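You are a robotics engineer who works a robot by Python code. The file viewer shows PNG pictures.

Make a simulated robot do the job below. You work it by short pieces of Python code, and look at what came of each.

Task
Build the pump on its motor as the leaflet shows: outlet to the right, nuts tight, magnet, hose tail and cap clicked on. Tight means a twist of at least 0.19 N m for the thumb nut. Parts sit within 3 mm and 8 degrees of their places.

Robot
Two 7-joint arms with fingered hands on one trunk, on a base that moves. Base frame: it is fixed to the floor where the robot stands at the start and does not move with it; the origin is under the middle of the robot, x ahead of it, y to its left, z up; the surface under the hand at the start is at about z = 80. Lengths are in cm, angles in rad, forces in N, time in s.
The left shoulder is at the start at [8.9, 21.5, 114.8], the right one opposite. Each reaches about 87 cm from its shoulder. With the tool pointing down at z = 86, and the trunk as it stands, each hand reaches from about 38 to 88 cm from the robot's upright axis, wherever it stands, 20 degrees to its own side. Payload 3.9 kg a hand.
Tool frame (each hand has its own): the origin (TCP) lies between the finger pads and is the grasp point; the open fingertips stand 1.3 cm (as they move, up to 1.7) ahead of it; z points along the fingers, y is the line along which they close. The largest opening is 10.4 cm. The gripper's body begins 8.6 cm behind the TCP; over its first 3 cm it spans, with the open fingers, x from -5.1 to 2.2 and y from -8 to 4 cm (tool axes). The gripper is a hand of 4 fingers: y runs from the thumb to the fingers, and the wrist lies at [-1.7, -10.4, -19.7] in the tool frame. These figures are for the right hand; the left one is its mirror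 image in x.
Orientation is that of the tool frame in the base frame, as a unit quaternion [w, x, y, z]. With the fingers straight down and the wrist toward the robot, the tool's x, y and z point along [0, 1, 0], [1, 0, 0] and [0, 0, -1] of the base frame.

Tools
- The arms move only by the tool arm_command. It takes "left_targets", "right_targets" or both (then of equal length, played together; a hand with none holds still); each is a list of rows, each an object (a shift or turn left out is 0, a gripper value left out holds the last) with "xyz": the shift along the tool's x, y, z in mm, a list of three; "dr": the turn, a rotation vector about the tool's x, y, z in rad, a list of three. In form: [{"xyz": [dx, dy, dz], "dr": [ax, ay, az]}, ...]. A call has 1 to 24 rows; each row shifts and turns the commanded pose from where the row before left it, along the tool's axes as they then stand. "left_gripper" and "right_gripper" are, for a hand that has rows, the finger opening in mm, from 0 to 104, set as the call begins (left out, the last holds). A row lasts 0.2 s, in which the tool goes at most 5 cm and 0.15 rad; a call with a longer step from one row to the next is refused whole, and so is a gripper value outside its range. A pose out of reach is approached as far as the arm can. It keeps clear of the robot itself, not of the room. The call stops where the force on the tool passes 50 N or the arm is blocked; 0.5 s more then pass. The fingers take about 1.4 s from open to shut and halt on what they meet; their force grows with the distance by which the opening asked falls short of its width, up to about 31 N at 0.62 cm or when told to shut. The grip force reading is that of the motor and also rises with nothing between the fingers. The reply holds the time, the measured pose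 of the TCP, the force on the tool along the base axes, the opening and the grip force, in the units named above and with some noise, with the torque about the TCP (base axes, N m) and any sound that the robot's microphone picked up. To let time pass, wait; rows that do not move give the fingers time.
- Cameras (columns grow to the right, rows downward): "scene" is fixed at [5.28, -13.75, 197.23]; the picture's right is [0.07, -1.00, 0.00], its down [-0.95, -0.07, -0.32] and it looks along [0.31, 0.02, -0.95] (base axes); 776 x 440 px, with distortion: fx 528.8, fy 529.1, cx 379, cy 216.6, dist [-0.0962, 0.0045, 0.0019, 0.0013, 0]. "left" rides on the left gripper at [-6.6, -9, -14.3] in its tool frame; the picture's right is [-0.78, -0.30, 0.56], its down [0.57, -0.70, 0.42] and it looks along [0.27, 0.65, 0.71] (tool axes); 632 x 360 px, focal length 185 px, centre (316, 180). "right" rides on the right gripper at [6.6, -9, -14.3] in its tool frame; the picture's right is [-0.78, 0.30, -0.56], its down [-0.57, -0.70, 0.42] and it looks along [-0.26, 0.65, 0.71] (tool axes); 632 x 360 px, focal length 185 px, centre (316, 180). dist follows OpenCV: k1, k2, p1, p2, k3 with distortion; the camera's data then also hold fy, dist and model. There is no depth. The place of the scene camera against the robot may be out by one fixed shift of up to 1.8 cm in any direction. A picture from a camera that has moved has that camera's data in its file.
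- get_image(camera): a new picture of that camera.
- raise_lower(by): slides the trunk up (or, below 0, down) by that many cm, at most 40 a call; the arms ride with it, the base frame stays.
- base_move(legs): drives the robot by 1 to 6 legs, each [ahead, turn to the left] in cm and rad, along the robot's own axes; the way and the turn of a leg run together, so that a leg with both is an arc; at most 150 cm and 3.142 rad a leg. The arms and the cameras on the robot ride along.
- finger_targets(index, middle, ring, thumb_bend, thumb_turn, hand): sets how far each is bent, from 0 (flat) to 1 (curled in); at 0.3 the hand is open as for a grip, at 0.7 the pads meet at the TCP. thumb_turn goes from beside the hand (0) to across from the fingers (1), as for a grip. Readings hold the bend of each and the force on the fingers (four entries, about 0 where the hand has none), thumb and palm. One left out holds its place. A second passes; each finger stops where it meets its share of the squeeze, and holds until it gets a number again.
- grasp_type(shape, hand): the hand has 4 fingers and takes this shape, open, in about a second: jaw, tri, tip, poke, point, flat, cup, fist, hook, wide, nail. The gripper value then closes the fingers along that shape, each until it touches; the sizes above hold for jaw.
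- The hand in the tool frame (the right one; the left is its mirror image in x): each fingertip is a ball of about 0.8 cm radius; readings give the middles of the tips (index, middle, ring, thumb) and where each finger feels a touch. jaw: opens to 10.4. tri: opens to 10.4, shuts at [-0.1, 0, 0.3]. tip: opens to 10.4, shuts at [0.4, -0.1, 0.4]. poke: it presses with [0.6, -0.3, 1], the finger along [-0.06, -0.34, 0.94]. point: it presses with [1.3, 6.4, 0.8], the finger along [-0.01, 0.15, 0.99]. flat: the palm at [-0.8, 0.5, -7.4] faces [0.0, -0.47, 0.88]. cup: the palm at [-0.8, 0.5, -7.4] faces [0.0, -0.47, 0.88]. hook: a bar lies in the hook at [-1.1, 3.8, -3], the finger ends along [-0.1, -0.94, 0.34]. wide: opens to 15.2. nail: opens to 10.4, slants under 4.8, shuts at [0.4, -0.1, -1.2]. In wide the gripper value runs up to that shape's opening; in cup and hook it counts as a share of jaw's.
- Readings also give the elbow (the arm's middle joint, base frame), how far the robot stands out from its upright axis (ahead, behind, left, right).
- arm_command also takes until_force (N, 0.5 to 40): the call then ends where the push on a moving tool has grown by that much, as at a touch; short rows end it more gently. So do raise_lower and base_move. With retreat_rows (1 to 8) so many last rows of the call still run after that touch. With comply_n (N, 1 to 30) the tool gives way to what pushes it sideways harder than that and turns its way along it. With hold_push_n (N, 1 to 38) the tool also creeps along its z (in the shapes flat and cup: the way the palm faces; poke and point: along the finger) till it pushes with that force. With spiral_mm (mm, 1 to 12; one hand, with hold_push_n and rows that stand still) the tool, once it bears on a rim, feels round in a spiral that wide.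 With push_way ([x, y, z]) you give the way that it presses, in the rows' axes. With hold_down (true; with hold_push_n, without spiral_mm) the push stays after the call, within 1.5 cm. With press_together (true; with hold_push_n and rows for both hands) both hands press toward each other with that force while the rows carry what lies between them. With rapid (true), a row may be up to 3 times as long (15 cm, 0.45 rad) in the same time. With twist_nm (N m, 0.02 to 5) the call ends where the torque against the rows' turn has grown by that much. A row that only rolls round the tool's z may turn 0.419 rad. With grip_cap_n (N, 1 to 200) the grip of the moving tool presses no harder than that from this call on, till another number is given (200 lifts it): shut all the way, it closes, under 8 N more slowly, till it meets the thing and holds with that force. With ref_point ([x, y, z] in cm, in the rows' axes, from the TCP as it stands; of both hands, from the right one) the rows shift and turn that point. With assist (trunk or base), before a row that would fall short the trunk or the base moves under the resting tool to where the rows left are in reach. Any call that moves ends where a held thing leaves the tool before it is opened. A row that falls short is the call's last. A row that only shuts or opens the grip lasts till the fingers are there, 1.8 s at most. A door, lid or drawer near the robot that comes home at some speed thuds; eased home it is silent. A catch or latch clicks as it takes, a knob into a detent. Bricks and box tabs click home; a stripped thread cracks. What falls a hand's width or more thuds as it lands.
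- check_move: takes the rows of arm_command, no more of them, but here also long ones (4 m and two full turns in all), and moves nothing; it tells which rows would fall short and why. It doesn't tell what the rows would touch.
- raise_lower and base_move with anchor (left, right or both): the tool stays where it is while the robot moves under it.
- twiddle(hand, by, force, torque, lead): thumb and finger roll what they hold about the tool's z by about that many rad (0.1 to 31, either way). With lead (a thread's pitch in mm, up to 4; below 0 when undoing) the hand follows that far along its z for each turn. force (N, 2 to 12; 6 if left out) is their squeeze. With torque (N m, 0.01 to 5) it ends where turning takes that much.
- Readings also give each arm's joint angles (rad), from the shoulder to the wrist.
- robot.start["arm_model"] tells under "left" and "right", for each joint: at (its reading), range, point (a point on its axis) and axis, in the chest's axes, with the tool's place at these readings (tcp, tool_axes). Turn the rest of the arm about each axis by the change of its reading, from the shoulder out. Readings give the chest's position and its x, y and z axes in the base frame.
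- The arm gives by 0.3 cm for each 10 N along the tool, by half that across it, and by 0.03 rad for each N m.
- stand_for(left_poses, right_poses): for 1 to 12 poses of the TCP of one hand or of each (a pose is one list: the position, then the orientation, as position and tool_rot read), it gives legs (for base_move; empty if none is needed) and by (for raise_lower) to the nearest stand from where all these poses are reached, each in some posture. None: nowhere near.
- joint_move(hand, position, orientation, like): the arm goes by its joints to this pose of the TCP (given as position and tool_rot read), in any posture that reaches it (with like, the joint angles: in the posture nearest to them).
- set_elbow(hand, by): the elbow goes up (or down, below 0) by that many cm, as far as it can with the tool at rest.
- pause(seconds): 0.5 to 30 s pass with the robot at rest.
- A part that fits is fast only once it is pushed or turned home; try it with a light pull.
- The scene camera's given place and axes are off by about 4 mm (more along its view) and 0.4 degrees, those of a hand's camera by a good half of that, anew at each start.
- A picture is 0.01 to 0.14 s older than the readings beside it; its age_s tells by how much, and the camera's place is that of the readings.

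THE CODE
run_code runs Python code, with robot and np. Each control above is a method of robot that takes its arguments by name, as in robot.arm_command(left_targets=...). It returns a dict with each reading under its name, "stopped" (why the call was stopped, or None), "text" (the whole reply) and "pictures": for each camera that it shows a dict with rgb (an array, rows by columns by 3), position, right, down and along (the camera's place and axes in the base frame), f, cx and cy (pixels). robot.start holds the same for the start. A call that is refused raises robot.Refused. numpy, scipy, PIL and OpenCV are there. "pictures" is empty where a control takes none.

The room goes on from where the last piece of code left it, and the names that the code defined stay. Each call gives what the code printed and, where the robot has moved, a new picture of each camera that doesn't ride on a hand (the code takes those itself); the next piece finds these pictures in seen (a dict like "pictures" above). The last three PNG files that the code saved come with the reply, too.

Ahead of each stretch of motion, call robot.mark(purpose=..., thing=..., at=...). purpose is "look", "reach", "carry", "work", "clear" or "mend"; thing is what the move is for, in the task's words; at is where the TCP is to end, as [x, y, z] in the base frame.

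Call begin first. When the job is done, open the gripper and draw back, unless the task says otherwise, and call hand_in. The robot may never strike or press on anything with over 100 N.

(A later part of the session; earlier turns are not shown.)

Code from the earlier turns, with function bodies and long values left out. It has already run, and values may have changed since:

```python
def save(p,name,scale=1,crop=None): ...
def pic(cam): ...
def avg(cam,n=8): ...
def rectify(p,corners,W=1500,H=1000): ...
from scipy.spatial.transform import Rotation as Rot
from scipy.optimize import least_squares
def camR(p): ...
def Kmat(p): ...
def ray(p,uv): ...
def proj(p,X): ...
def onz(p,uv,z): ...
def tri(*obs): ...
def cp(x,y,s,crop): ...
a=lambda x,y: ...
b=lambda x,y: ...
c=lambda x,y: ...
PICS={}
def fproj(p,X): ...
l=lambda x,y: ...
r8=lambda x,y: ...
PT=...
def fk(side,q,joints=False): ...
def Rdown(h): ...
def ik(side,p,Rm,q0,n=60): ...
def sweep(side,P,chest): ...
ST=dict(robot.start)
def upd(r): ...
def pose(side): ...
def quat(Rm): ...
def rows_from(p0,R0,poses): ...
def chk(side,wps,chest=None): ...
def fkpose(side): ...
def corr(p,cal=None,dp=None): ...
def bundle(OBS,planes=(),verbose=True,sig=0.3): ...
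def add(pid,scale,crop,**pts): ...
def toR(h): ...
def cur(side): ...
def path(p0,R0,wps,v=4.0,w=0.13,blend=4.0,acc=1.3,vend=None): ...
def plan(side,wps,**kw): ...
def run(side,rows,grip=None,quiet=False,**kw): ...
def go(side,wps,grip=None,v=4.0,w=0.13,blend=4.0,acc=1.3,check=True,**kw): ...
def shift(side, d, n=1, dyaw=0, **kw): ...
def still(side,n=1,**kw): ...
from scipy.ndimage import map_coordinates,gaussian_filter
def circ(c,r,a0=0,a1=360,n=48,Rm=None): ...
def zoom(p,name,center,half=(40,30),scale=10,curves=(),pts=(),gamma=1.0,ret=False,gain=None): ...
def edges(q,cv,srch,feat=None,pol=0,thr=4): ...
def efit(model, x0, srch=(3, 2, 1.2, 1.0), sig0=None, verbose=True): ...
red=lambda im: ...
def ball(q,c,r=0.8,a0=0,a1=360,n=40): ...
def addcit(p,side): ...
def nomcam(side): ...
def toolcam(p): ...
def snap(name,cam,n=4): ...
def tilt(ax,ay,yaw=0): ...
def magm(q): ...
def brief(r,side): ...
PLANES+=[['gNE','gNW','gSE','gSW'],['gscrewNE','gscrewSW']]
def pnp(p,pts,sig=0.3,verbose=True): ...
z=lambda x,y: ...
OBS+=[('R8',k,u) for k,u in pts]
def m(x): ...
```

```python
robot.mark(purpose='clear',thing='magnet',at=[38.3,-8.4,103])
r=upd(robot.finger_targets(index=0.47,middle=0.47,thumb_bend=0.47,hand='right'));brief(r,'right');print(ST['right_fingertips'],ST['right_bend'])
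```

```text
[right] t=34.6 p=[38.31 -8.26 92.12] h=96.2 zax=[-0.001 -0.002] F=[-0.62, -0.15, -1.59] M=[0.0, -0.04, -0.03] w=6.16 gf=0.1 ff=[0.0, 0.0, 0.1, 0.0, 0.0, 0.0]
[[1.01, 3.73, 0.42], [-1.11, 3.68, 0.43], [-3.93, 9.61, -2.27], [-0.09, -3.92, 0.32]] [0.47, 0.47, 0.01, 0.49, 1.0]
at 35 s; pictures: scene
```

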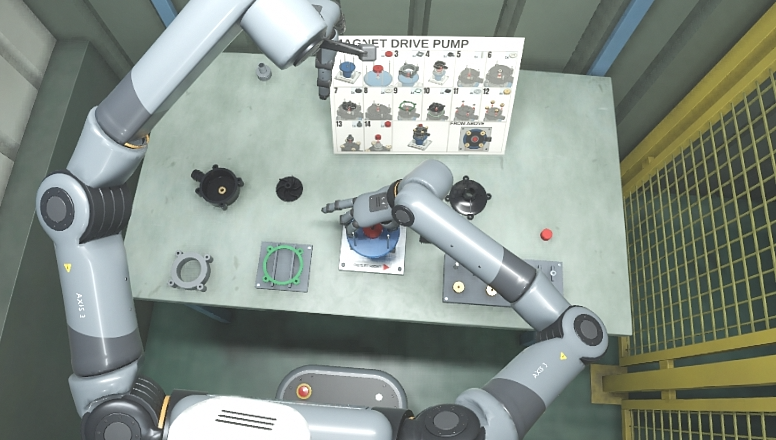

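```python
bundle(OBS,PLANES,verbose=False)
MC=np.mean([PT['s'+k+'b'] for k in('NE','NW','SE','SW')],0);print('MC',MC,[PT['s'+k+'t'] for k in('NE','NW','SE','SW')])
RS=np.mean([np.linalg.norm((PT['s'+k+'b']-MC)[:2]) for k in('NE','NW','SE','SW')]);print('RS',RS)
def ears(c,yaw,R=None,Rm=None):
    a=np.radians(yaw+np.array([45,135,225,315]));d=np.c_[np.cos(a),np.sin(a),0*a]*(R or RS)
    return np.array(c)+(d if Rm is None else d@Rm.T)
Sc=corr(PICS['S2']);q7=corr(PICS['R7'])
U=np.array([cp(*u,10,(160,155)) for u in((181,980),(108,1276),(400,1315),(469,1020))])
U7=np.array([cp(*u,9,(225,75)) for u in((738,268),(577,127),(496,200),(665,354))])
s=least_squares(lambda x:np.r_[(fproj(Sc,ears(x[:3],x[3]))-U).ravel(),0.5*(fproj(q7,ears(x[:3],x[3]))-U7).ravel()],[29,33,82.6,-3.7]);print(s.x,s.fun.round(1));SP=s.x
def m(x): return [(Sc,circ(x[:3],x[3]),{}),(Sc,circ(x[:3],x[4],-110,-70,12),{}),(Sc,circ(x[:3],x[4],160,200,12),{}),(Sc,circ([x[0],x[1],x[5]],x[4],-115,-70,12),{})]
x=efit(m,[*SP[:3],2.95,4.2,80],sig0=[.3,.3,.02,1,1,1])
def go2(wl,wr,gl=None,gr=None,delay_l=0,delay_r=0,kl={},kr={},**kw):
    Z={'xyz':[0,0,0]};a=[Z]*delay_l+plan('left',wl,**kl);b_=[Z]*delay_r+plan('right',wr,**kr);n=max(len(a),len(b_));a+=[Z]*(n-len(a));b_+=[Z]*(n-len(b_))
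    for s_,w_ in(('left',wl),('right',wr)):
        t=chk(s_,w_)
        if 'every row' not in t: raise RuntimeError(t)
    for i in range(0,n,24):
        k=dict(kw,left_targets=a[i:i+24],right_targets=b_[i:i+24])
        if i==0 and gl is not None:k['left_gripper']=gl
        if i==0 and gr is not None:k['right_gripper']=gr
        r=upd(robot.arm_command(**k))
        if r['stopped']:break
    brief(r,'left');brief(r,'right');return r
wl=[(40,28,112,-4),(SP[0],SP[1],95,SP[3]),(SP[0],SP[1],88,SP[3])]
wr=[(38.3,-8.3,104,96),(38.5,-22,104,60),(38,-29,98,30)]
print(chk('left',wl+[(SP[0],SP[1],82,SP[3]),(SP[0],SP[1],92,SP[3]),(36,10,104,0),(38.7,-8.2,103,0),(38.7,-8.2,92,0)]));print(chk('right',wr))
```

```text
MC [38.667 -8.345 89.836] [array([ 42.089, -11.825,  98.595]), array([42.113, -4.899, 98.6  ]), array([ 35.233, -11.788,  98.604]), array([35.231, -4.871, 98.603])]
RS 4.881014304611218
[28.729 32.943 82.407 -2.905] [ 0.   0.2  0.1 -0.1  0.   0.1 -0.1 -0.   0.2  0.   0.5 -0.1 -0.2  0.1 -0.1  0. ]
fit [28.726 32.951 82.407  2.883  4.234 79.851] sd [0.015 0.016 0.02  0.011 0.019 0.094] med px 0.1 n [48, 12, 12, 12]
every row is in reach
every row is in reach
at 35 s; pictures: scene
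```

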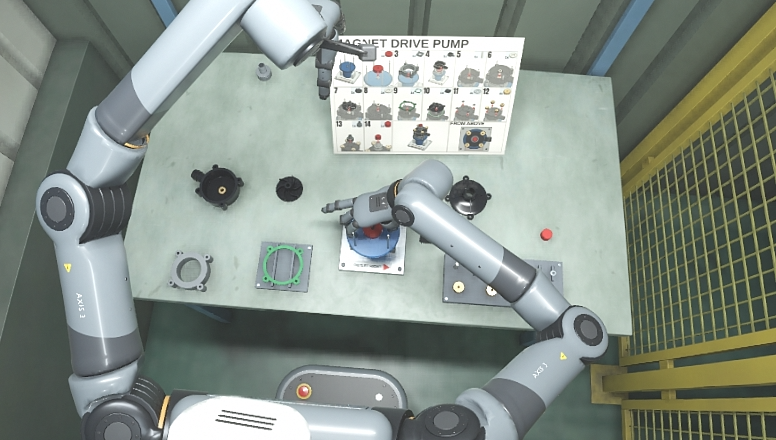

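```python
robot.mark(purpose='reach',thing='spacer ring',at=[SP[0],SP[1],82.1])
pr=cur('right')[0]
wr=[(pr[0],pr[1],105,96),(38.5,-22,105,60),(38,-29,98,30)]
go2(wl,wr)
snap('L5','left');snap('R10','right');snap('S6','scene')
save(PICS['L5'],'a.png',2);save(PICS['R10'],'b.png',2)
```

```text
[left] t=38.8 p=[28.74 32.89 87.91] h=-3.1 zax=[-0.003 -0.003] F=[-0.2, 0.9, 0.0] M=[0.02, 0.0, 0.01] w=10.38 gf=0.1 ff=[0.1, 0.0, 0.0, 0.0, 0.0, 0.0]
   >> left joints allow a turn about the tool's z of: [0.0, -5.585] | right joints allow a turn about the tool's z of: [2.269, -3.491]
[right] t=38.8 p=[ 37.99 -29.06  97.94] h=30.1 zax=[-0.004 -0.003] F=[0.1, -0.4, 0.1] M=[0.01, 0.01, 0.0] w=6.2 gf=0.1 ff=[0.0, 0.1, 0.0, 0.0, 0.0, 0.0]
   >> left joints allow a turn about the tool's z of: [0.0, -5.585] | right joints allow a turn about the tool's z of: [2.269, -3.491]
at 39 s; pictures: scene, a.png, b.png
```

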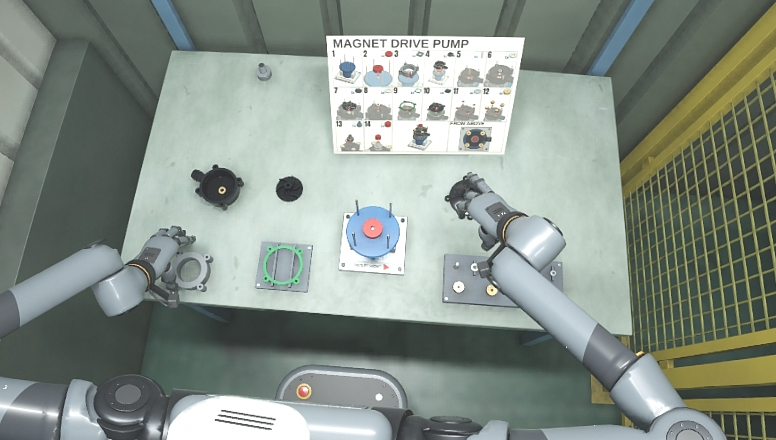

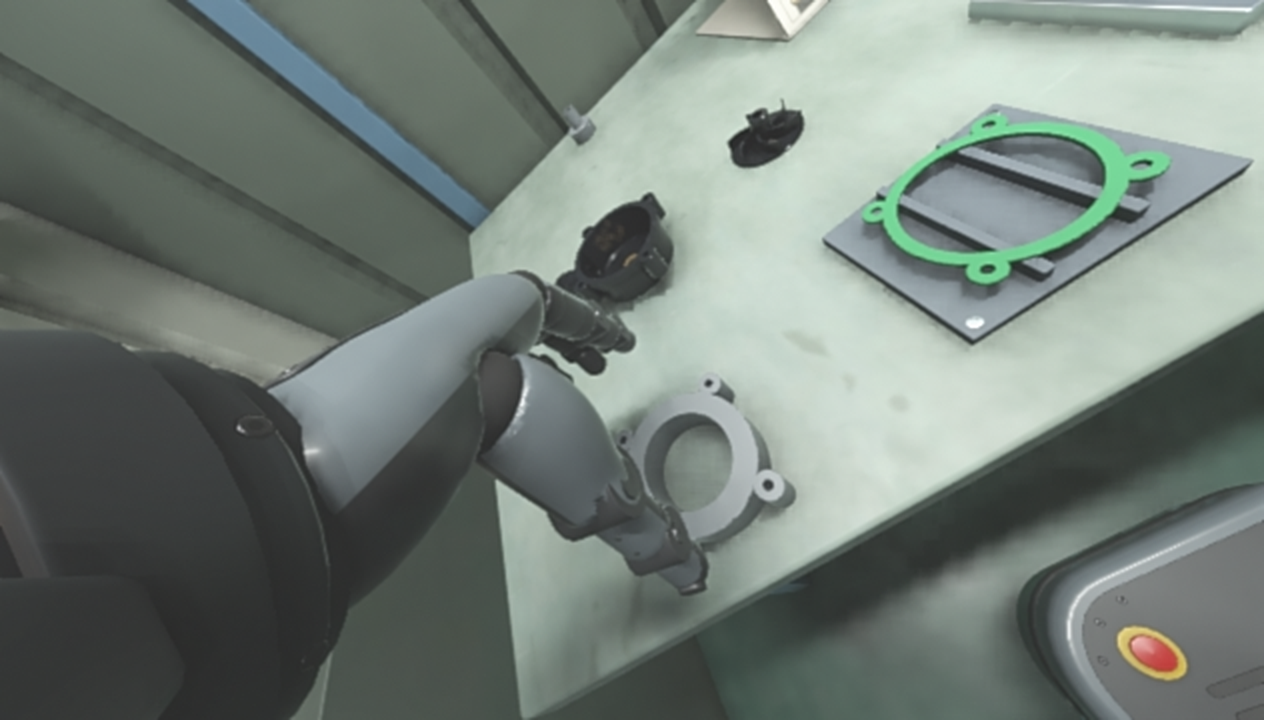

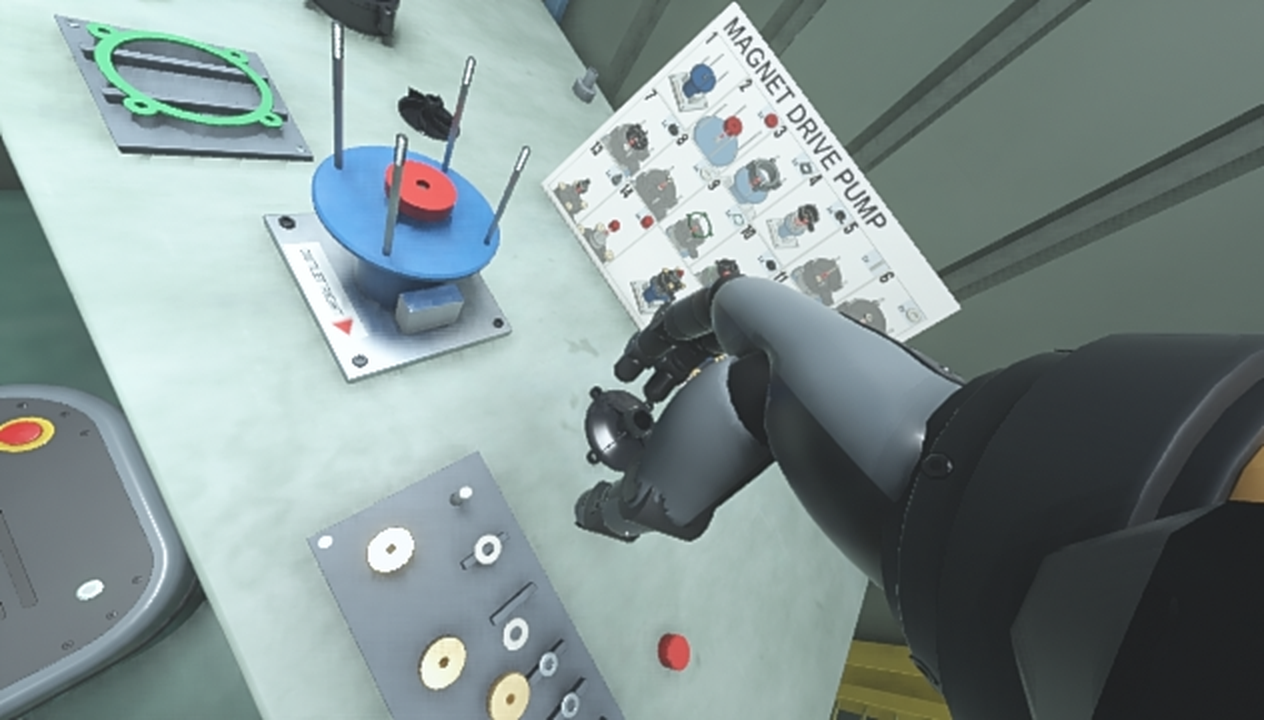

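```python
print(ST['left_elbow'],ST['stands out'],ST['left_joint angles'])
Sc=corr(PICS['S6'])
print('floor junction',onz(Sc,(137,400),0),onz(Sc,(148,320),0))
for uv in((85,39),(40,240),(35,39),(0,150)):
    o,v=ray(Sc,uv);print(uv,o+v*(81-o[1])/v[1])
save(PICS['R10'],'a.png',7,(120,0,310,200))
save(PICS['L5'],'b.png',7,(265,40,435,290))
```

```text
[-1.31, 49.66, 131.88] [59.5, 23.5, 57.1, 57.9] [0.831, 1.976, -1.414, 2.311, -2.402, 0.452, -2.011]
floor junction [-4.618 76.219  0.   ] [24.608 77.72   0.   ]
(85, 39) [95.319 81.    75.519]
(40, 240) [35.956 81.    68.766]
(35, 39) [81.718 81.    93.771]
(0, 150) [51.201 81.    92.338]
at 39 s; pictures: a.png, b.png
```

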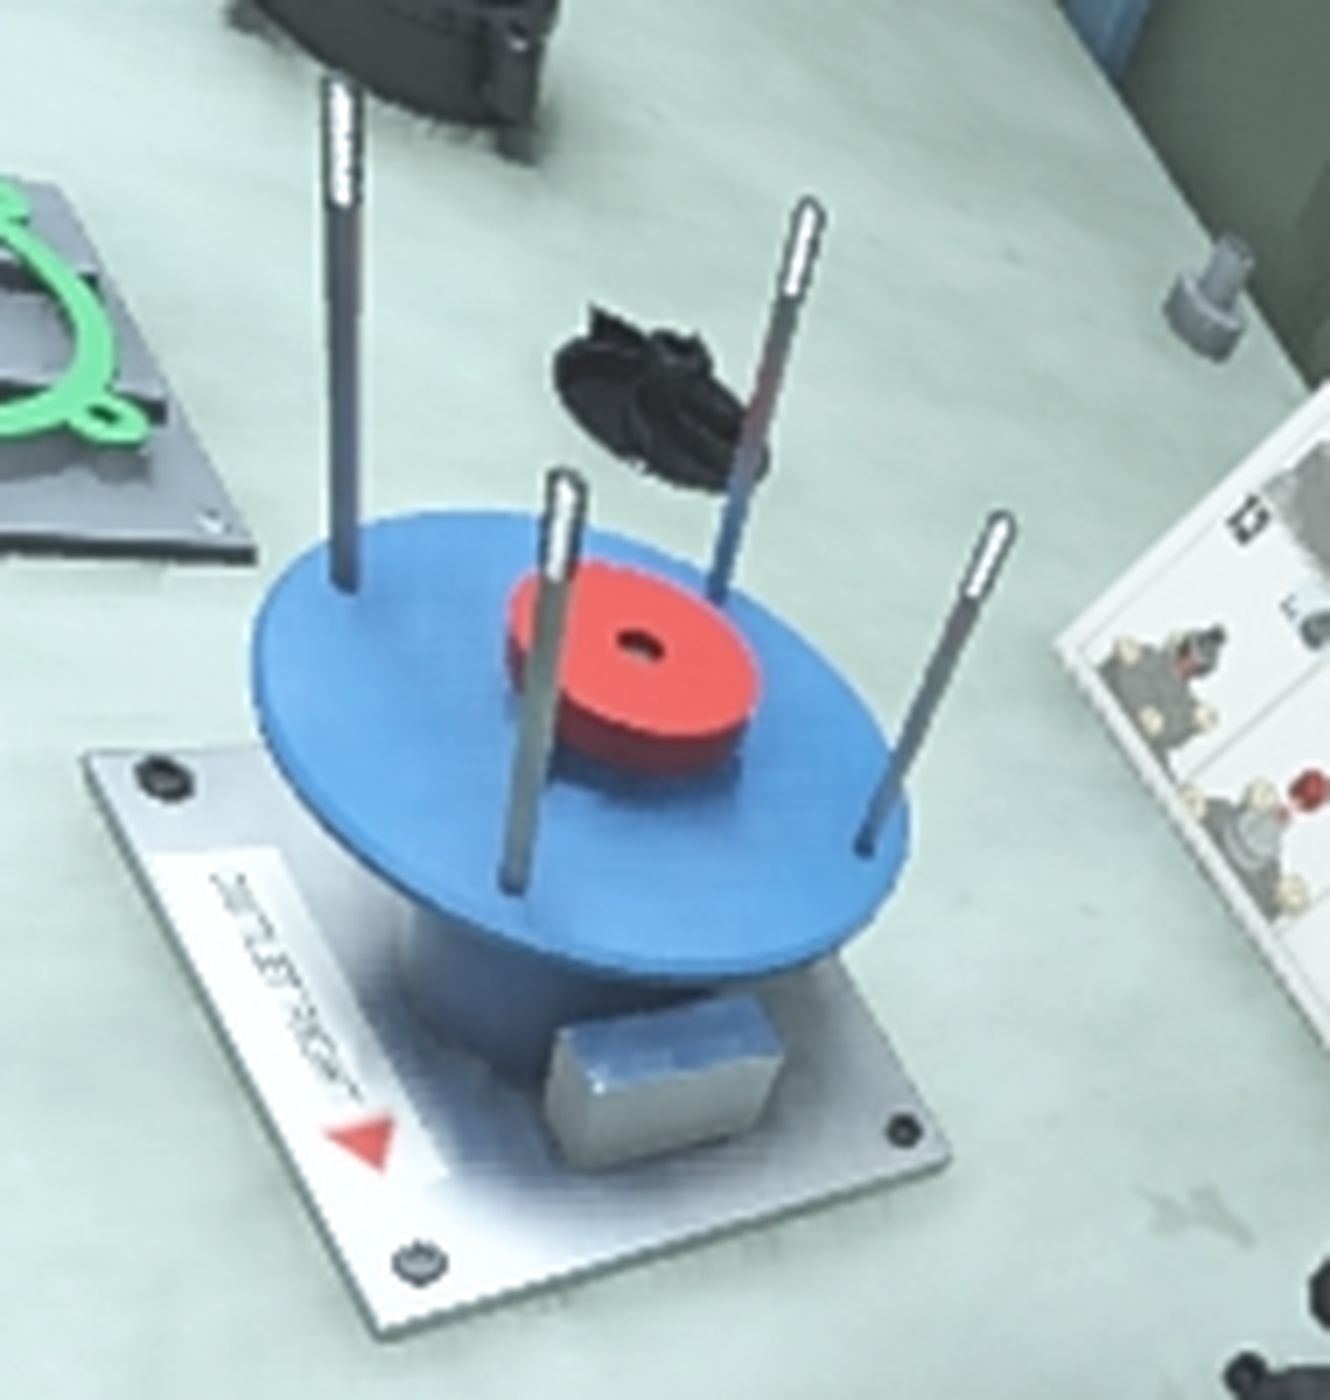

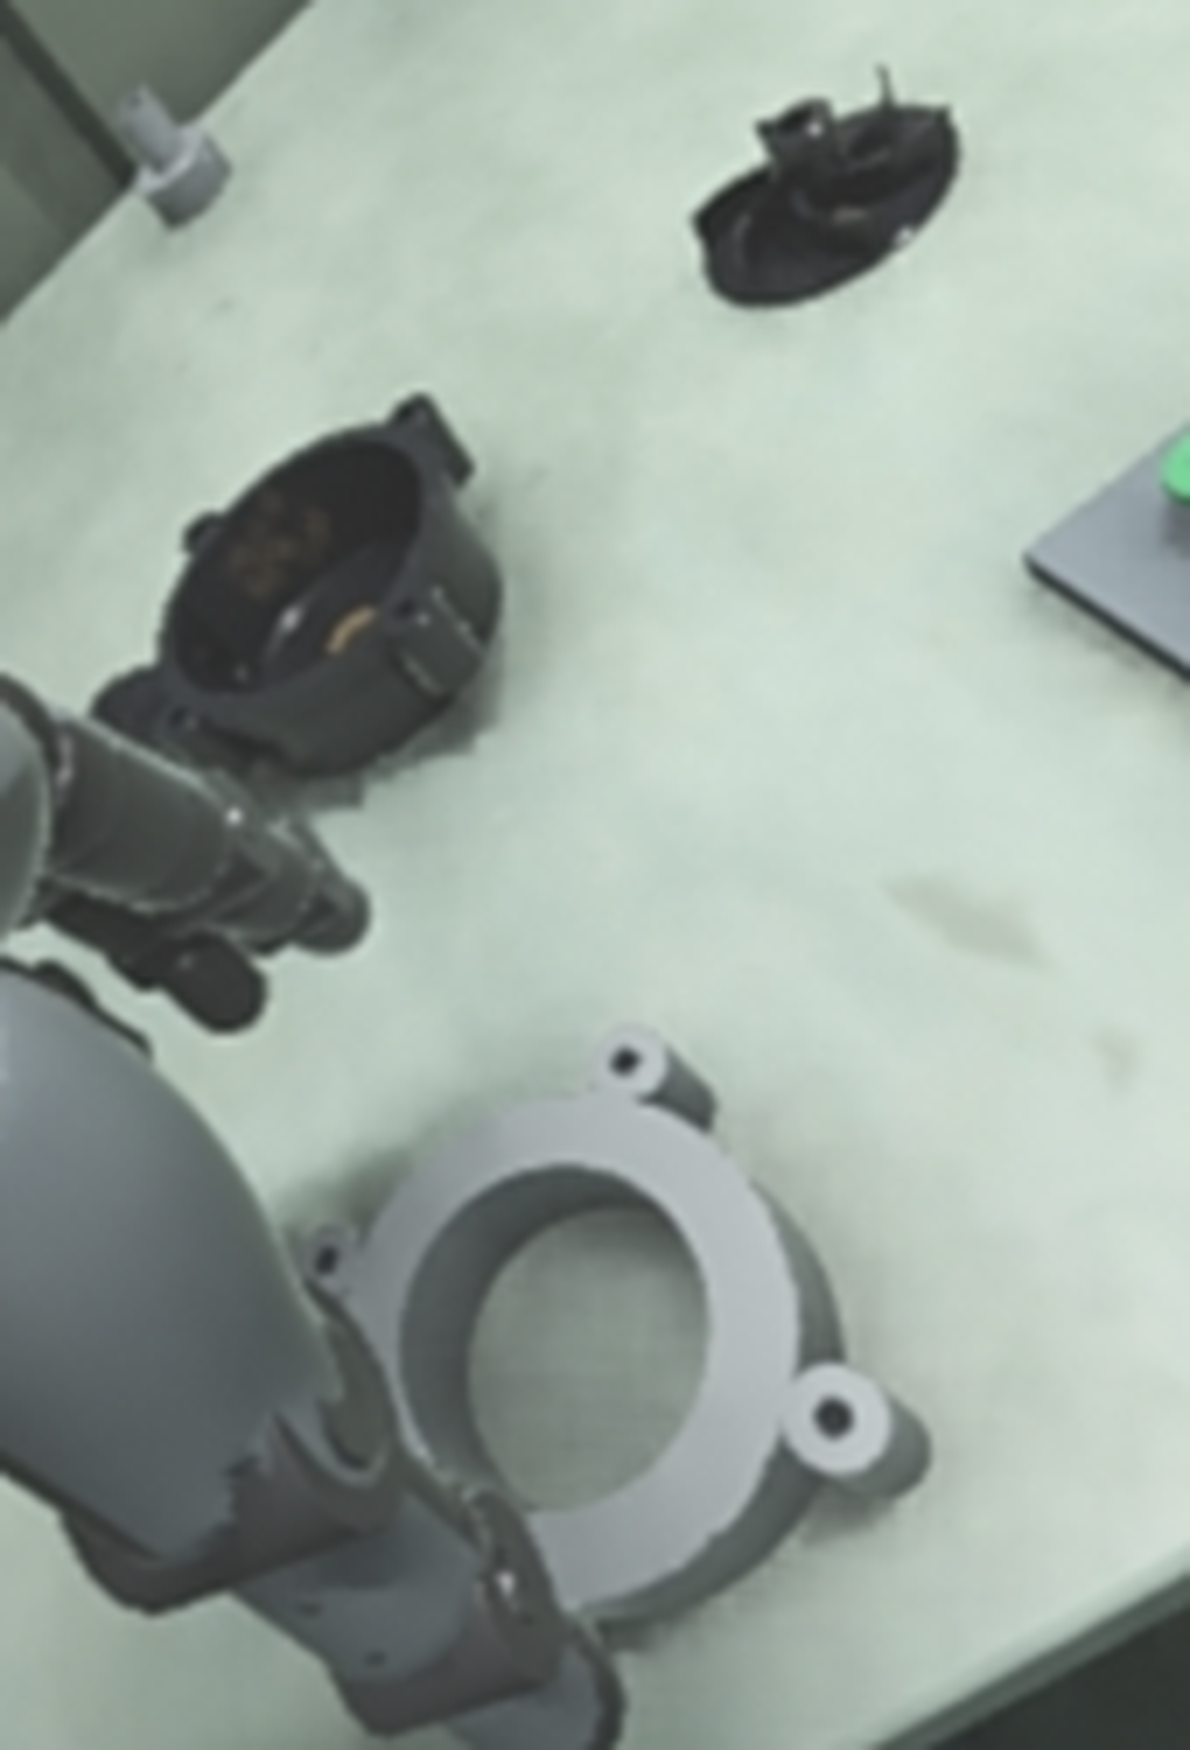

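```python
def holepx(p,uv,z,r,**o):
    q=corr(p);X=onz(q,uv,z)
    x=efit(lambda x:[(q,circ([x[0],x[1],z],x[2],0,352,45),o)],[X[0],X[1],r],sig0=[.3,.3,.05],srch=(1.5,1),verbose=False)
    return tuple(fproj(q,[x[0],x[1],z])[0]),x[2]
add('R10',7,(120,0),boltSW=(164,778),boltSE=(420,1262),boltNE=(904,1130),sSWb=(344,583),sSEb=(513,884),sNEb=(865,848),sSWt=(342,82),sSEt=(567,481),sNWt=(809,205),sNEt=(1002,519),gscrewNE=(212,521),gNE=(104,415))
add('L5',7,(265,40),spNE=(625,1060),spSE=(833,1417),spNW=(326,1258))
add('S2',10,(160,155),spNW=(181,980),spSE=(400,1315),spNE=(469,1020))
for pid,k,uv,zz,r_ in [('L5','gNE',(494.7,61.7),81.9,.27),('L5','gSE',(573.3,82.3),81.9,.27),('L5','gSW',(493.7,134.3),81.9,.27),('L5','gNW',(436.7,106.3),81.9,.27),('L5','gscrewSW',(486.8,161),80.5,.3),
   ('R10','screwBL',(162.3,270.7),81.3,.3),('R10','nut1',(194.8,274.3),83.1,.2),('R10','nut2',(221.5,330.8),83.1,.2),('R10','nut3',(254.7,349),83.1,.2),('R10','pin',(232.5,246),84.3,.3),('R10','tw1',(243.3,274.3),82.7,.45),('R10','tw2',(257.3,316.7),81.6,.45),('R10','w1',(273.5,331.5),82.5,.27),('R10','w2',(285,351.7),82.5,.27),('R10','gSE',(70.3,52.3),81.9,.27)]:
    u,rr=holepx(PICS[pid],uv,zz,r_);print(k,np.round(np.array(u)-uv,1),round(rr,3),end='; ');OBS.append((pid,k,u))
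PLANES+=[['spNE','spSE','spNW']]
bundle(OBS,PLANES)
def show(keys): print('; '.join(f"{k} {PT[k].round(2)}" for k in PT if k.startswith(keys)))
show(('s','g','nut','tw','w','pin'))
MC=np.mean([PT['s'+k+'b'] for k in('NE','NW','SE','SW')],0);print('MC',MC)
```

```text
gNE [-0.9  0.1] 0.263; gSE [-2.6 -0.4] 0.274; gSW [-0.4 -0.2] 0.271; gNW [ 1.1 -1.6] 0.249; gscrewSW [ 0.1 -0.3] 0.326; screwBL [-0.2 -0.2] 0.343; nut1 [ 0.2 -0.3] 0.238; nut2 [ 0. -0.] 0.252; nut3 [0.  0.1] 0.247; pin [-0.1 -0.2] 0.383; tw1 [ 0.3 -0.3] 0.411; tw2 [ 0.2 -0.4] 0.414; w1 [-0.  -0.1] 0.353; w2 [0.  0.6] 0.317; gSE [-0.2 -0.3] 0.277; scene [-1.011 -0.381 -0.826] [-6.312  4.68  -1.421] sd [0.26  0.287 0.252] [2.408 2.267 1.886]
left [0.162 0.056 0.066] [ 0.246 -0.587 -1.736] sd [0.162 0.136 0.167] [2.011 2.55  2.067]
right [ 0.116  0.207 -0.263] [-0.895 -2.549  1.463] sd [0.127 0.116 0.161] [1.916 1.646 1.85 ]
L0:0.09 L2:0.16 L5:0.09 R0:0.14 R1:0.21 R10:0.19[sSEt [ 0.1 -0.9]] R7:0.15 R8:0.29 S0:0.17 S2:0.08 S3:0.21
nut1 [ 29.32 -27.91  83.07]; nut2 [ 29.12 -35.28  83.07]; nut3 [ 31.18 -39.68  83.07]; nut4 [ 29.55 -45.69  83.07]; pin [ 34.12 -27.29  84.29]; sNEb [ 42.14 -11.78  89.83]; sNEt [ 42.12 -11.79  98.56]; sNWb [42.15 -4.86 89.82]; sSEb [ 35.24 -11.76  89.82]; screwBL [ 26.85 -25.46  81.29]; screwTR [ 36.35 -51.02  81.29]; shaftTop [38.66 -8.31 91.52]; tw1 [ 34.13 -31.48  82.6 ]; tw2 [ 33.38 -37.4   81.71]; w1 [ 34.09 -40.24  82.36]; w2 [ 34.1  -43.27  82.37]; w3 [ 33.04 -46.23  82.36]; w4 [ 34.07 -49.24  82.36]; gNE [35.19  8.27 81.82]; gscrewNE [36.49  6.39 80.51]; sNWt [42.14 -4.86 98.56]; sSEt [ 35.25 -11.75  98.56]; sSWb [35.25 -4.84 89.82]; gNW [35.21 15.19 81.82]; gSE [28.26  8.28 81.81]; gSW [28.27 15.22 81.82]; gscrewSW [26.95 17.   80.51]; sSWt [35.27 -4.83 98.57]; spNE [32.04 29.34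 82.48]; spNW [32.46 36.24 82.48]; spSE [25.14 29.72 82.48]
MC [38.695 -8.309 89.824]
at 39 s; pictures: none, as the robot has not moved
```

```python
SP=np.r_[(PT['spNW']+PT['spSE'])/2,-3.3]
go('left',[(SP[0],SP[1],82.1,SP[3])],v=2.0,grip_cap_n=20)
snap('L6','left')
r=upd(robot.finger_targets(index=0.7,middle=0.7,thumb_bend=0.7,ring=0.0,hand='left'));brief(r,'left');print(ST['left_fingertips'],ST['left_bend'])
snap('L7','left')
save(np.hstack([zoom(PICS[k],'',(325,216),half=(65,65),scale=5,gamma=0.8,ret=True) for k in('L6','L7')]),'a.png')
```

```text
[left] t=40.0 p=[28.91 33.01 82.09] h=-3.2 zax=[0.004 0.005] F=[0.7, 0.1, 0.6] M=[0.01, 0.0, -0.02] w=10.38 gf=0.0 ff=[0.0, 0.1, 0.0, 0.1, 0.0, 0.0]
   >> left joints allow a turn about the tool's z of: [0.175, -5.76]
[left] t=41.2 p=[28.83 32.99 82.12] h=-3.1 zax=[0.006 0.009] F=[-0.6, 0.21, 1.32] M=[0.04, -0.06, 0.05] w=8.02 gf=16.1 ff=[9.1, 6.6, 0.1, 0.0, 15.9, 0.0]
   touch [[-1.05, 4.54, -0.43], [0.98, 4.48, 0.62], None, [-0.18, -3.56, -0.27]]
[[-1.22, 5.23, 0.57], [1.08, 5.11, 0.6], [3.84, 9.56, -2.07], [-0.41, -4.18, 0.62]] [0.35, 0.36, 0.01, 0.35, 0.97]
crop (260, 151) scale 5
crop (260, 151) scale 5
at 41 s; pictures: scene, a.png
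```

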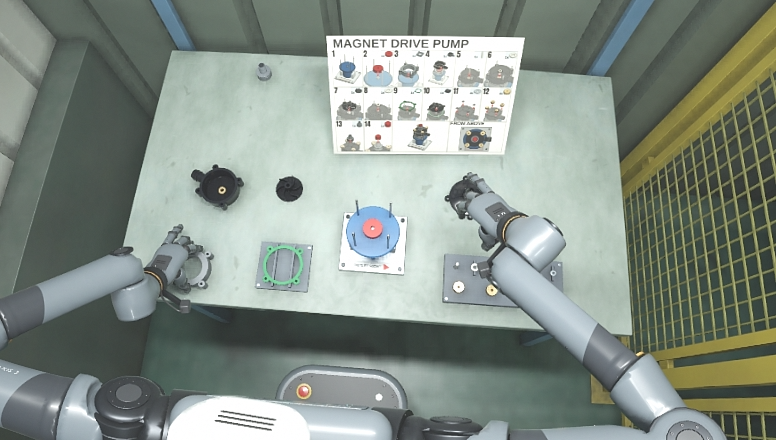

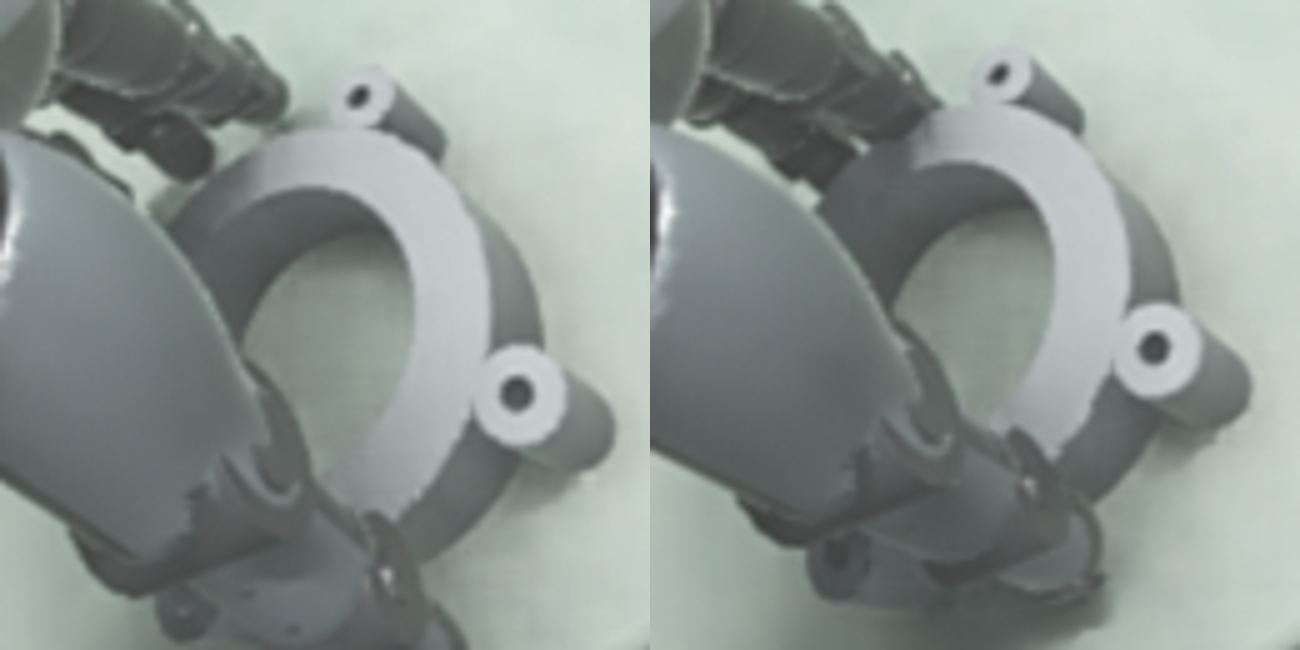

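```python
q=corr(PICS['L7']);z=lambda x,y:cp(x-650,y,5,(260,151))
U=np.array([z(1000,73),z(1154,348),z(838,555)])
s=least_squares(lambda x:np.r_[(fproj(q,ears([x[0],x[1],82.48],x[2])[[3,2,1]])-U).ravel()*np.array([1,1,1,1,.3,.3])],[29.4,33,-3.3]);print(s.x,s.fun.round(1))
p0,R0=cur('left');ih=R0.T@(np.r_[s.x[:2],82.48]-p0);dy=s.x[2]-np.degrees(np.arctan2(R0[1,1],R0[0,1]));print(ih,dy)
h=-0.1-dy;tg=np.r_[MC[:2],0]-Rdown(h)@ih
robot.mark(purpose='carry',thing='spacer ring',at=[tg[0],tg[1],92.0])
go('left',[(p0[0],p0[1],92,-3),(36,10,103.5,h),(tg[0],tg[1],103.5,h),(tg[0],tg[1],101.7,h)],blend=3)
snap('L8','left');snap('R11','right');snap('S7','scene')
save(np.hstack([zoom(PICS['L8'],'',(335,225),half=(75,75),scale=5,gamma=0.8,ret=True),zoom(PICS['R11'],'',(215,70),half=(70,75),scale=5,gamma=0.8,ret=True)]),'a.png')
```

```text
[29.437 32.838 -2.049] [-0.2 -0.3  0.2  0.1 -0.3  0.1]
[-0.116  0.615 -0.355] 1.0662102703186274
[left] t=45.0 p=[ 38.24  -8.11 101.97] h=-1.1 zax=[-0.002 -0.009] F=[-0.7, 0.1, -1.1] M=[0.0, 0.01, -0.03] w=7.95 gf=14.4 ff=[9.0, 5.8, 0.0, 0.0, 14.3, 0.0]
   touch [[-1.11, 4.58, -0.43], [1.0, 4.58, 0.59], None, [-0.22, -3.55, 0.06]]
   >> left joints allow a turn about the tool's z of: [1.047, -5.585]
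crop (260, 150) scale 5
crop (145, -5) scale 5
at 45 s; pictures: scene, a.png
```

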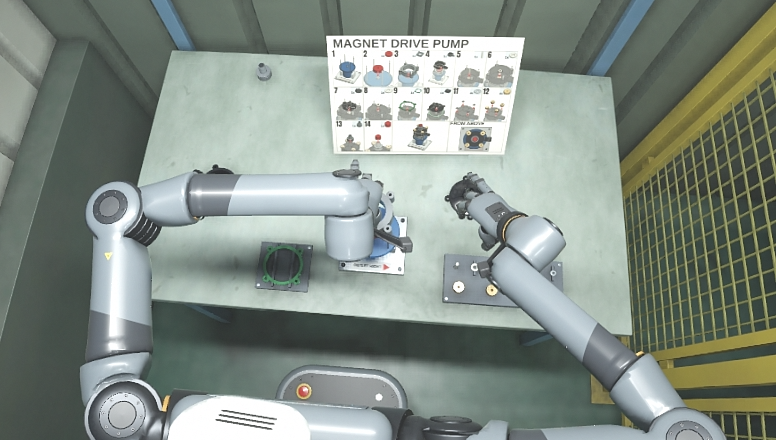

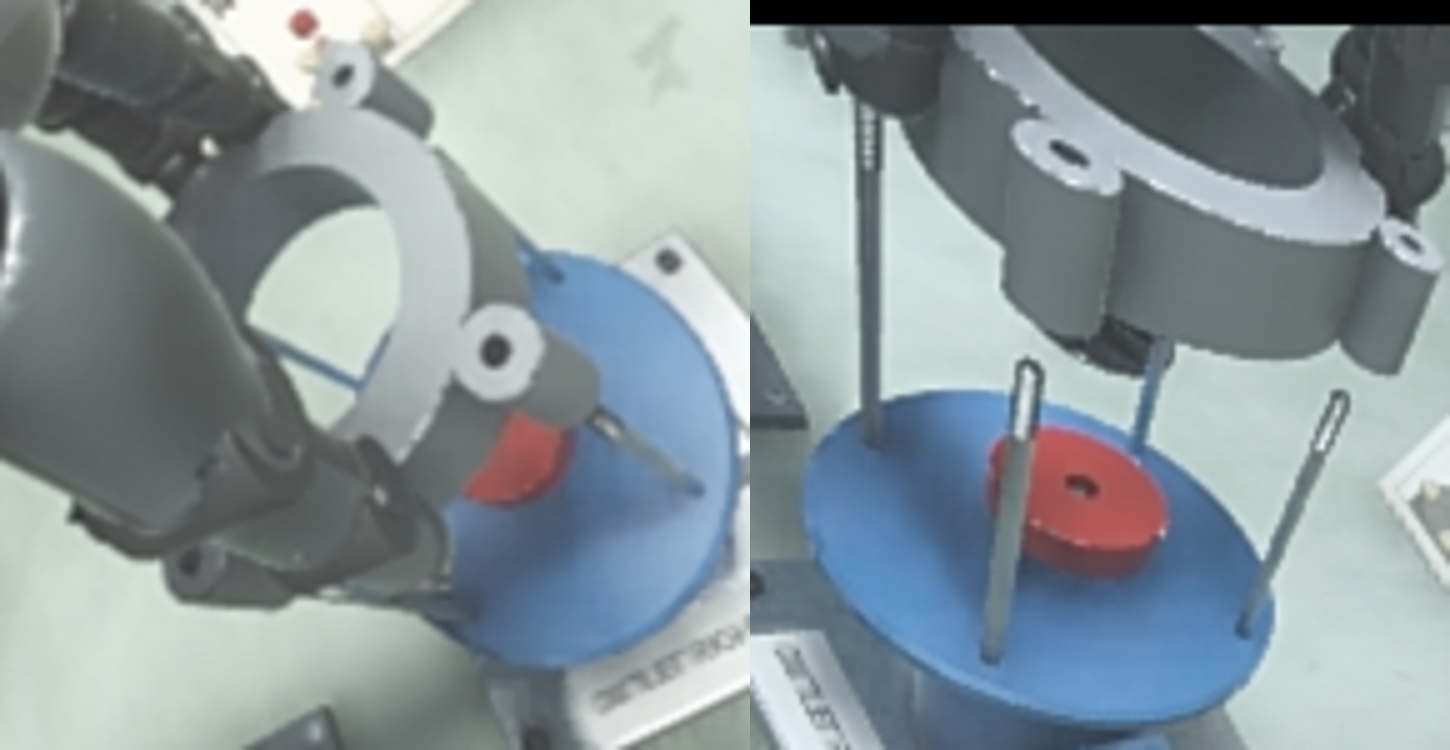

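```python
def track(ref,new,name,hs=6):
    # landmark position in new picture by patch alignment from the same viewpoint
    u=np.array([o[2] for o in OBS if o[0]==ref and o[1]==name][0]);A=PICS[ref]['rgb'].astype(float).mean(2);B=PICS[new]['rgb'].astype(float).mean(2)
    g=np.mgrid[-hs:hs+1,-hs:hs+1].astype(float);a=map_coordinates(A,[g[0]+u[1],g[1]+u[0]],order=3);a=(a-a.mean())/a.std()
    def f(d):
        b_=map_coordinates(B,[g[0]+u[1]+d[1],g[1]+u[0]+d[0]],order=3);return (a-(b_-b_.mean())/b_.std()).ravel()
    s=least_squares(f,[0.01,0.01],diff_step=1e-2,x_scale=1);return s.x,np.sqrt(np.mean(s.fun**2))
for k in('sSEb','sNEb','boltSE','boltNE','screwBL','nut1'):print(k,track('R10','R11',k))
z=lambda x,y:cp(x,y,5,(260,150));zr=lambda x,y:cp(x-750,y,5,(145,-5))
qL=pnp(PICS['L8'],[('sNEb',z(557,276)),('sSEb',z(696,488)),('boltNE',z(669,261)),('sSWb',z(470,613)),('gscrewNE',z(311,733))])
qR=corr(PICS['R10']);qR['rgb']=PICS['R11']['rgb']
def pe(x): return ears(x[:3],x[5],Rm=tilt(x[3],x[4]))
UL=np.array([z(343,76),z(496,350),z(188,563)]);UR=np.array([zr(1409,244),zr(1068,152)])
s=least_squares(lambda x:np.r_[(fproj(qL,pe(x)[[3,2,1]])-UL).ravel(),(fproj(qR,pe(x)[[3,2]])-UR).ravel()],[38.7,-8.3,102.3,0,0,0]);print(s.x,s.fun.round(1))
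def m(x):
    Rm=tilt(x[3],x[4]);E=pe(x);c=x[:3];dn=-Rm[:,2]*x[9]
    return [(qL,circ(E[3],x[6],Rm=Rm,n=24),{}),(qL,circ(E[2],x[6],Rm=Rm,n=24),{}),(qL,circ(E[2],x[7],100,340,Rm=Rm,n=24),{}),(qL,circ(c,x[8],-160,20,Rm=Rm),{}),(qL,circ(c+dn,x[8],-30,60,Rm=Rm,n=24),{}),(qL,circ(E[2]+dn,x[7],-150,-60,Rm=Rm,n=12),{}),
            (qR,circ(E[3],x[6],Rm=Rm,n=24),{}),(qR,circ(E[2],x[6],Rm=Rm,n=24),{}),(qR,circ(E[2],x[7],120,330,Rm=Rm,n=24),{}),(qR,circ(c,x[8],-200,-20,Rm=Rm),{}),(qR,circ(E[2]+dn,x[7],160,290,Rm=Rm,n=16),{}),(qR,circ(E[3]+dn,x[7],190,290,Rm=Rm,n=12),{}),(qR,circ(c+dn,x[10],-115,-60,Rm=Rm,n=20),{}),(qR,circ(c,x[10],-115,-60,Rm=Rm,n=20),{})]
x=efit(m,[*s.x,0.26,0.72,2.88,2.5,4.2],sig0=[.3,.3,.3,.05,.05,2,.05,.05,.05,.2,.05],srch=(2,1.2,1));XS=x
cv=m(x)
qR['_c']=1
save(np.hstack([zoom(PICS['L8'],'',(335,215),half=(50,60),scale=6,gamma=0.8,ret=True,curves=[k[1] for k in cv[:6]]),zoom(qR,'',(230,45),half=(65,60),scale=6,gamma=0.8,ret=True,curves=[k[1] for k in cv[6:]])]),'a.png')
STUD=np.array([PT['s'+k+'t'] for k in('NW','SW','SE','NE')]);print(STUD, STUD.mean(0))
def sqyaw(P):
    c=P.mean(0);d=P-c;return np.mean((np.degrees(np.arctan2(d[:,1],d[:,0]))-[45,135,225,315]+180)%360-180)
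print('stud yaw',sqyaw(STUD));print(cur('left'))
```

```text
sSEb (array([-0.136,  0.2  ]), np.float64(0.7356750339238972))
sNEb (array([-0.388, -0.244]), np.float64(0.5023932510794941))
boltSE (array([-0.125, -0.172]), np.float64(0.7114151319551356))
boltNE (array([ 0.023, -0.001]), np.float64(0.15109100990285515))
screwBL (array([0.019, 0.018]), np.float64(0.13382860104869157))
nut1 (array([-0.009,  0.004]), np.float64(0.039153512016718184))
pnp [0.01  0.009 0.05 ] [ 0.008 -0.304  0.893] res [ 0.1  0.1 -0.3 -0.1 -0.2  0.2  0.1 -0.   0.3 -0.1]
[ 38.881  -8.127 102.125  -0.059   0.018   0.35 ] [ 0.1  0.2  0.1 -0.4  0.1 -0.6 -0.6 -0.4 -0.3  0. ]
fit [ 38.946  -8.121 102.117  -0.056   0.007  -0.202   0.255   0.779   2.852   2.524   4.285] sd [0.009 0.006 0.013 0.003 0.002 0.101 0.005 0.007 0.009 0.01  0.012] med px 0.2 n [24, 24, 24, 33, 22, 12, 24, 24, 24, 41, 14, 12, 20, 20]
crop (285, 155) scale 6
crop (165, -15) scale 6
[[ 42.143  -4.857  98.564]
 [ 35.267  -4.831  98.566]
 [ 35.252 -11.753  98.557]
 [ 42.122 -11.794  98.556]] [38.696 -8.309 98.561]
stud yaw -0.21411180734027369
(array([ 38.241,  -8.107, 101.966]), array([[ 0.02 ,  1.   , -0.002],
       [ 1.   , -0.02 , -0.009],
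       [-0.009, -0.002, -1.   ]]))
at 45 s; pictures: a.png
```

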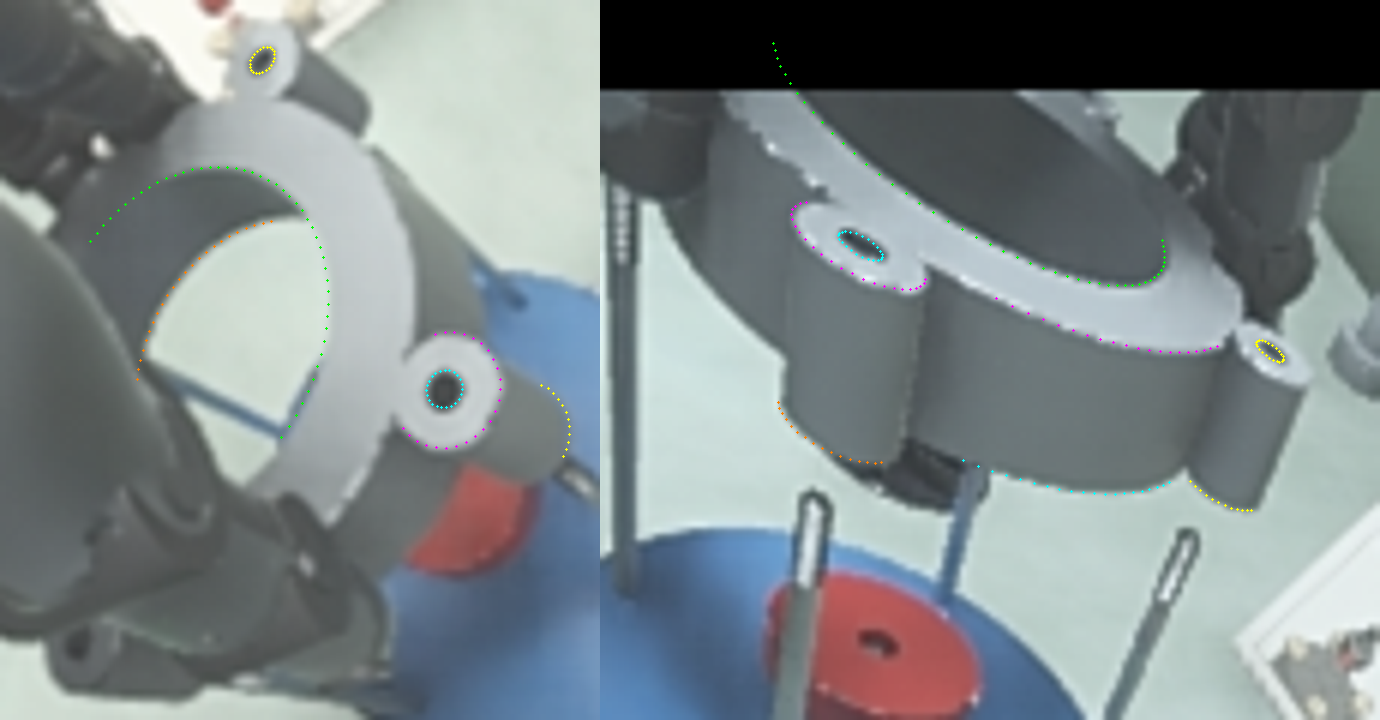

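```python
def align(side,c,Rp,c2,Rp2,n=3,**kw):
    p0,R0=cur(side);dR=Rot.from_matrix(Rp2@Rp.T).as_rotvec();ps=[]
    for i in range(1,n+1):
        f=i/n;D=Rot.from_rotvec(dR*f).as_matrix();ps.append((np.array(c)+(np.array(c2)-c)*f+D@(p0-np.array(c)),D@R0))
    return run(side,rows_from(p0,R0,ps),**kw)
SY=-0.2;MC=np.array([38.696,-8.309,89.82]);ZS=98.56
align('left',XS[:3],tilt(*XS[3:6]),[MC[0],MC[1],ZS+0.3+2.52],tilt(0,0,SY),n=3)
snap('L9','left');snap('R12','right')
for k in('boltNE','screwBL','nut1'):print(k,track('R10','R12',k))
def staticR(ref,new,keys=('boltNE','screwBL','nut1','tw1')):
    d=np.mean([track(ref,new,k)[0] for k in keys],0);q=corr(PICS[ref]);q['rgb']=PICS[new]['rgb'];q['cx']=q['cx']+d[0];q['cy']=q['cy']+d[1];q['_c']=1;return q
qR=staticR('R10','R12');qL=corr(PICS['L9'])
im=zoom(PICS['L9'],'a.png',(355,235),half=(60,65),scale=7,gamma=0.8,pts=[PT[k] for k in('sNEb','sSEb','boltNE','sSWb','gscrewNE')])
```

```text
[left] t=46.1 p=[ 37.95  -8.27 101.26] h=-1.3 zax=[0.002 0.047] F=[-0.2, -0.9, -1.9] M=[-0.01, -0.02, -0.01] w=7.95 gf=14.4 ff=[8.8, 5.7, 0.1, 0.0, 14.4, 0.0]
   touch [[-1.1, 4.59, -0.43], [1.03, 4.7, 0.67], None, [-0.19, -3.54, 0.13]]
   >> left joints allow a turn about the tool's z of: [1.047, -5.585]
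boltNE (array([0.055, 0.036]), np.float64(0.16449762989191552))
screwBL (array([0.063, 0.193]), np.float64(0.1411950908407336))
nut1 (array([0.166, 0.409]), np.float64(0.3024319489034555))
a.png crop (295, 170) scale 7
at 46 s; pictures: scene, a.png
```

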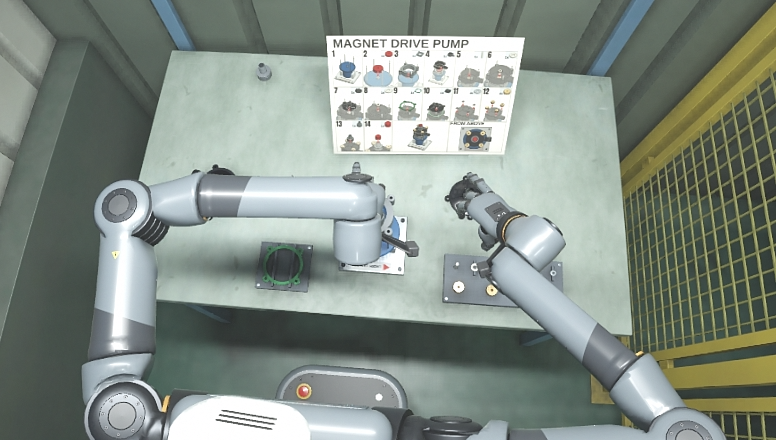

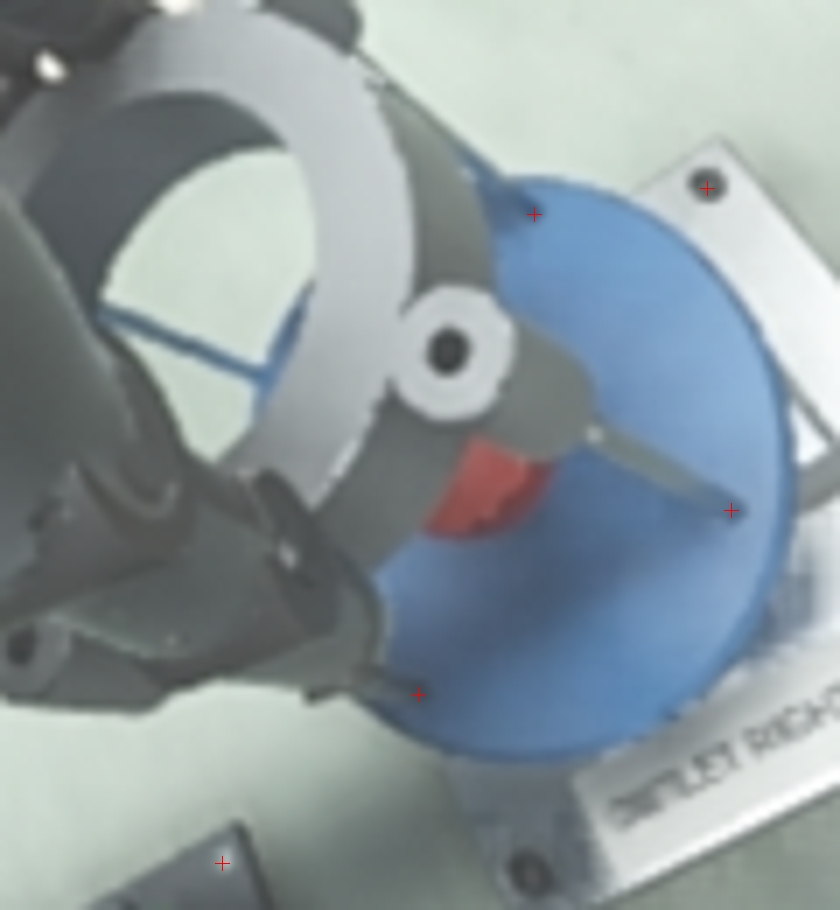

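```python
z=lambda x,y:cp(x,y,7,(295,170))
qL=pnp(PICS['L9'],[('sNEb',z(535,211)),('sSEb',z(735,510)),('boltNE',z(707,184)),('sSWb',z(423,693)),('boltSW',z(529,873)),('gscrewNE',z(227,857))])
qR=staticR('R10','R12',('boltNE',))
x=efit(m,[MC[0],MC[1],ZS+2.82,0,0,SY,*XS[6:]],sig0=[.3,.3,.3,.05,.05,2,.01,.01,.01,.02,.01],srch=(2,1.2,1));XS2=x
Rm=tilt(x[3],x[4]);print('bottom holes - studs',(pe(x)-Rm[:,2]*x[9]-STUD))
cv=m(x)
save(np.hstack([zoom(PICS['L9'],'',(335,215),half=(50,60),scale=5,gamma=0.8,ret=True,curves=[k[1] for k in cv[:6]]),zoom(qR,'',(230,55),half=(65,60),scale=5,gamma=0.8,ret=True,curves=[k[1] for k in cv[6:]])]),'a.png')
```

```text
pnp [-0.037 -0.017 -0.006] [ 2.028  0.477 -1.226] res [ 0.2  0.1 -0.2 -0.4  0.3  0.2 -0.3 -0.2  0.1  0.1 -0.3  0.4]
fit [ 38.709  -8.278 101.402  -0.003  -0.001  -0.43    0.264   0.773   2.864   2.534   4.282] sd [0.007 0.006 0.011 0.003 0.002 0.083 0.004 0.005 0.007 0.009 0.008] med px 0.19 n [24, 24, 24, 40, 24, 10, 24, 24, 24, 44, 16, 11, 20, 20]
bottom holes - studs [[ 0.045 -0.004  0.294]
 [ 0.018  0.021  0.287]
 [-0.018  0.04   0.32 ]
 [ 0.014  0.029  0.327]]
crop (285, 155) scale 5
crop (165, -5) scale 5
at 46 s; pictures: a.png
```

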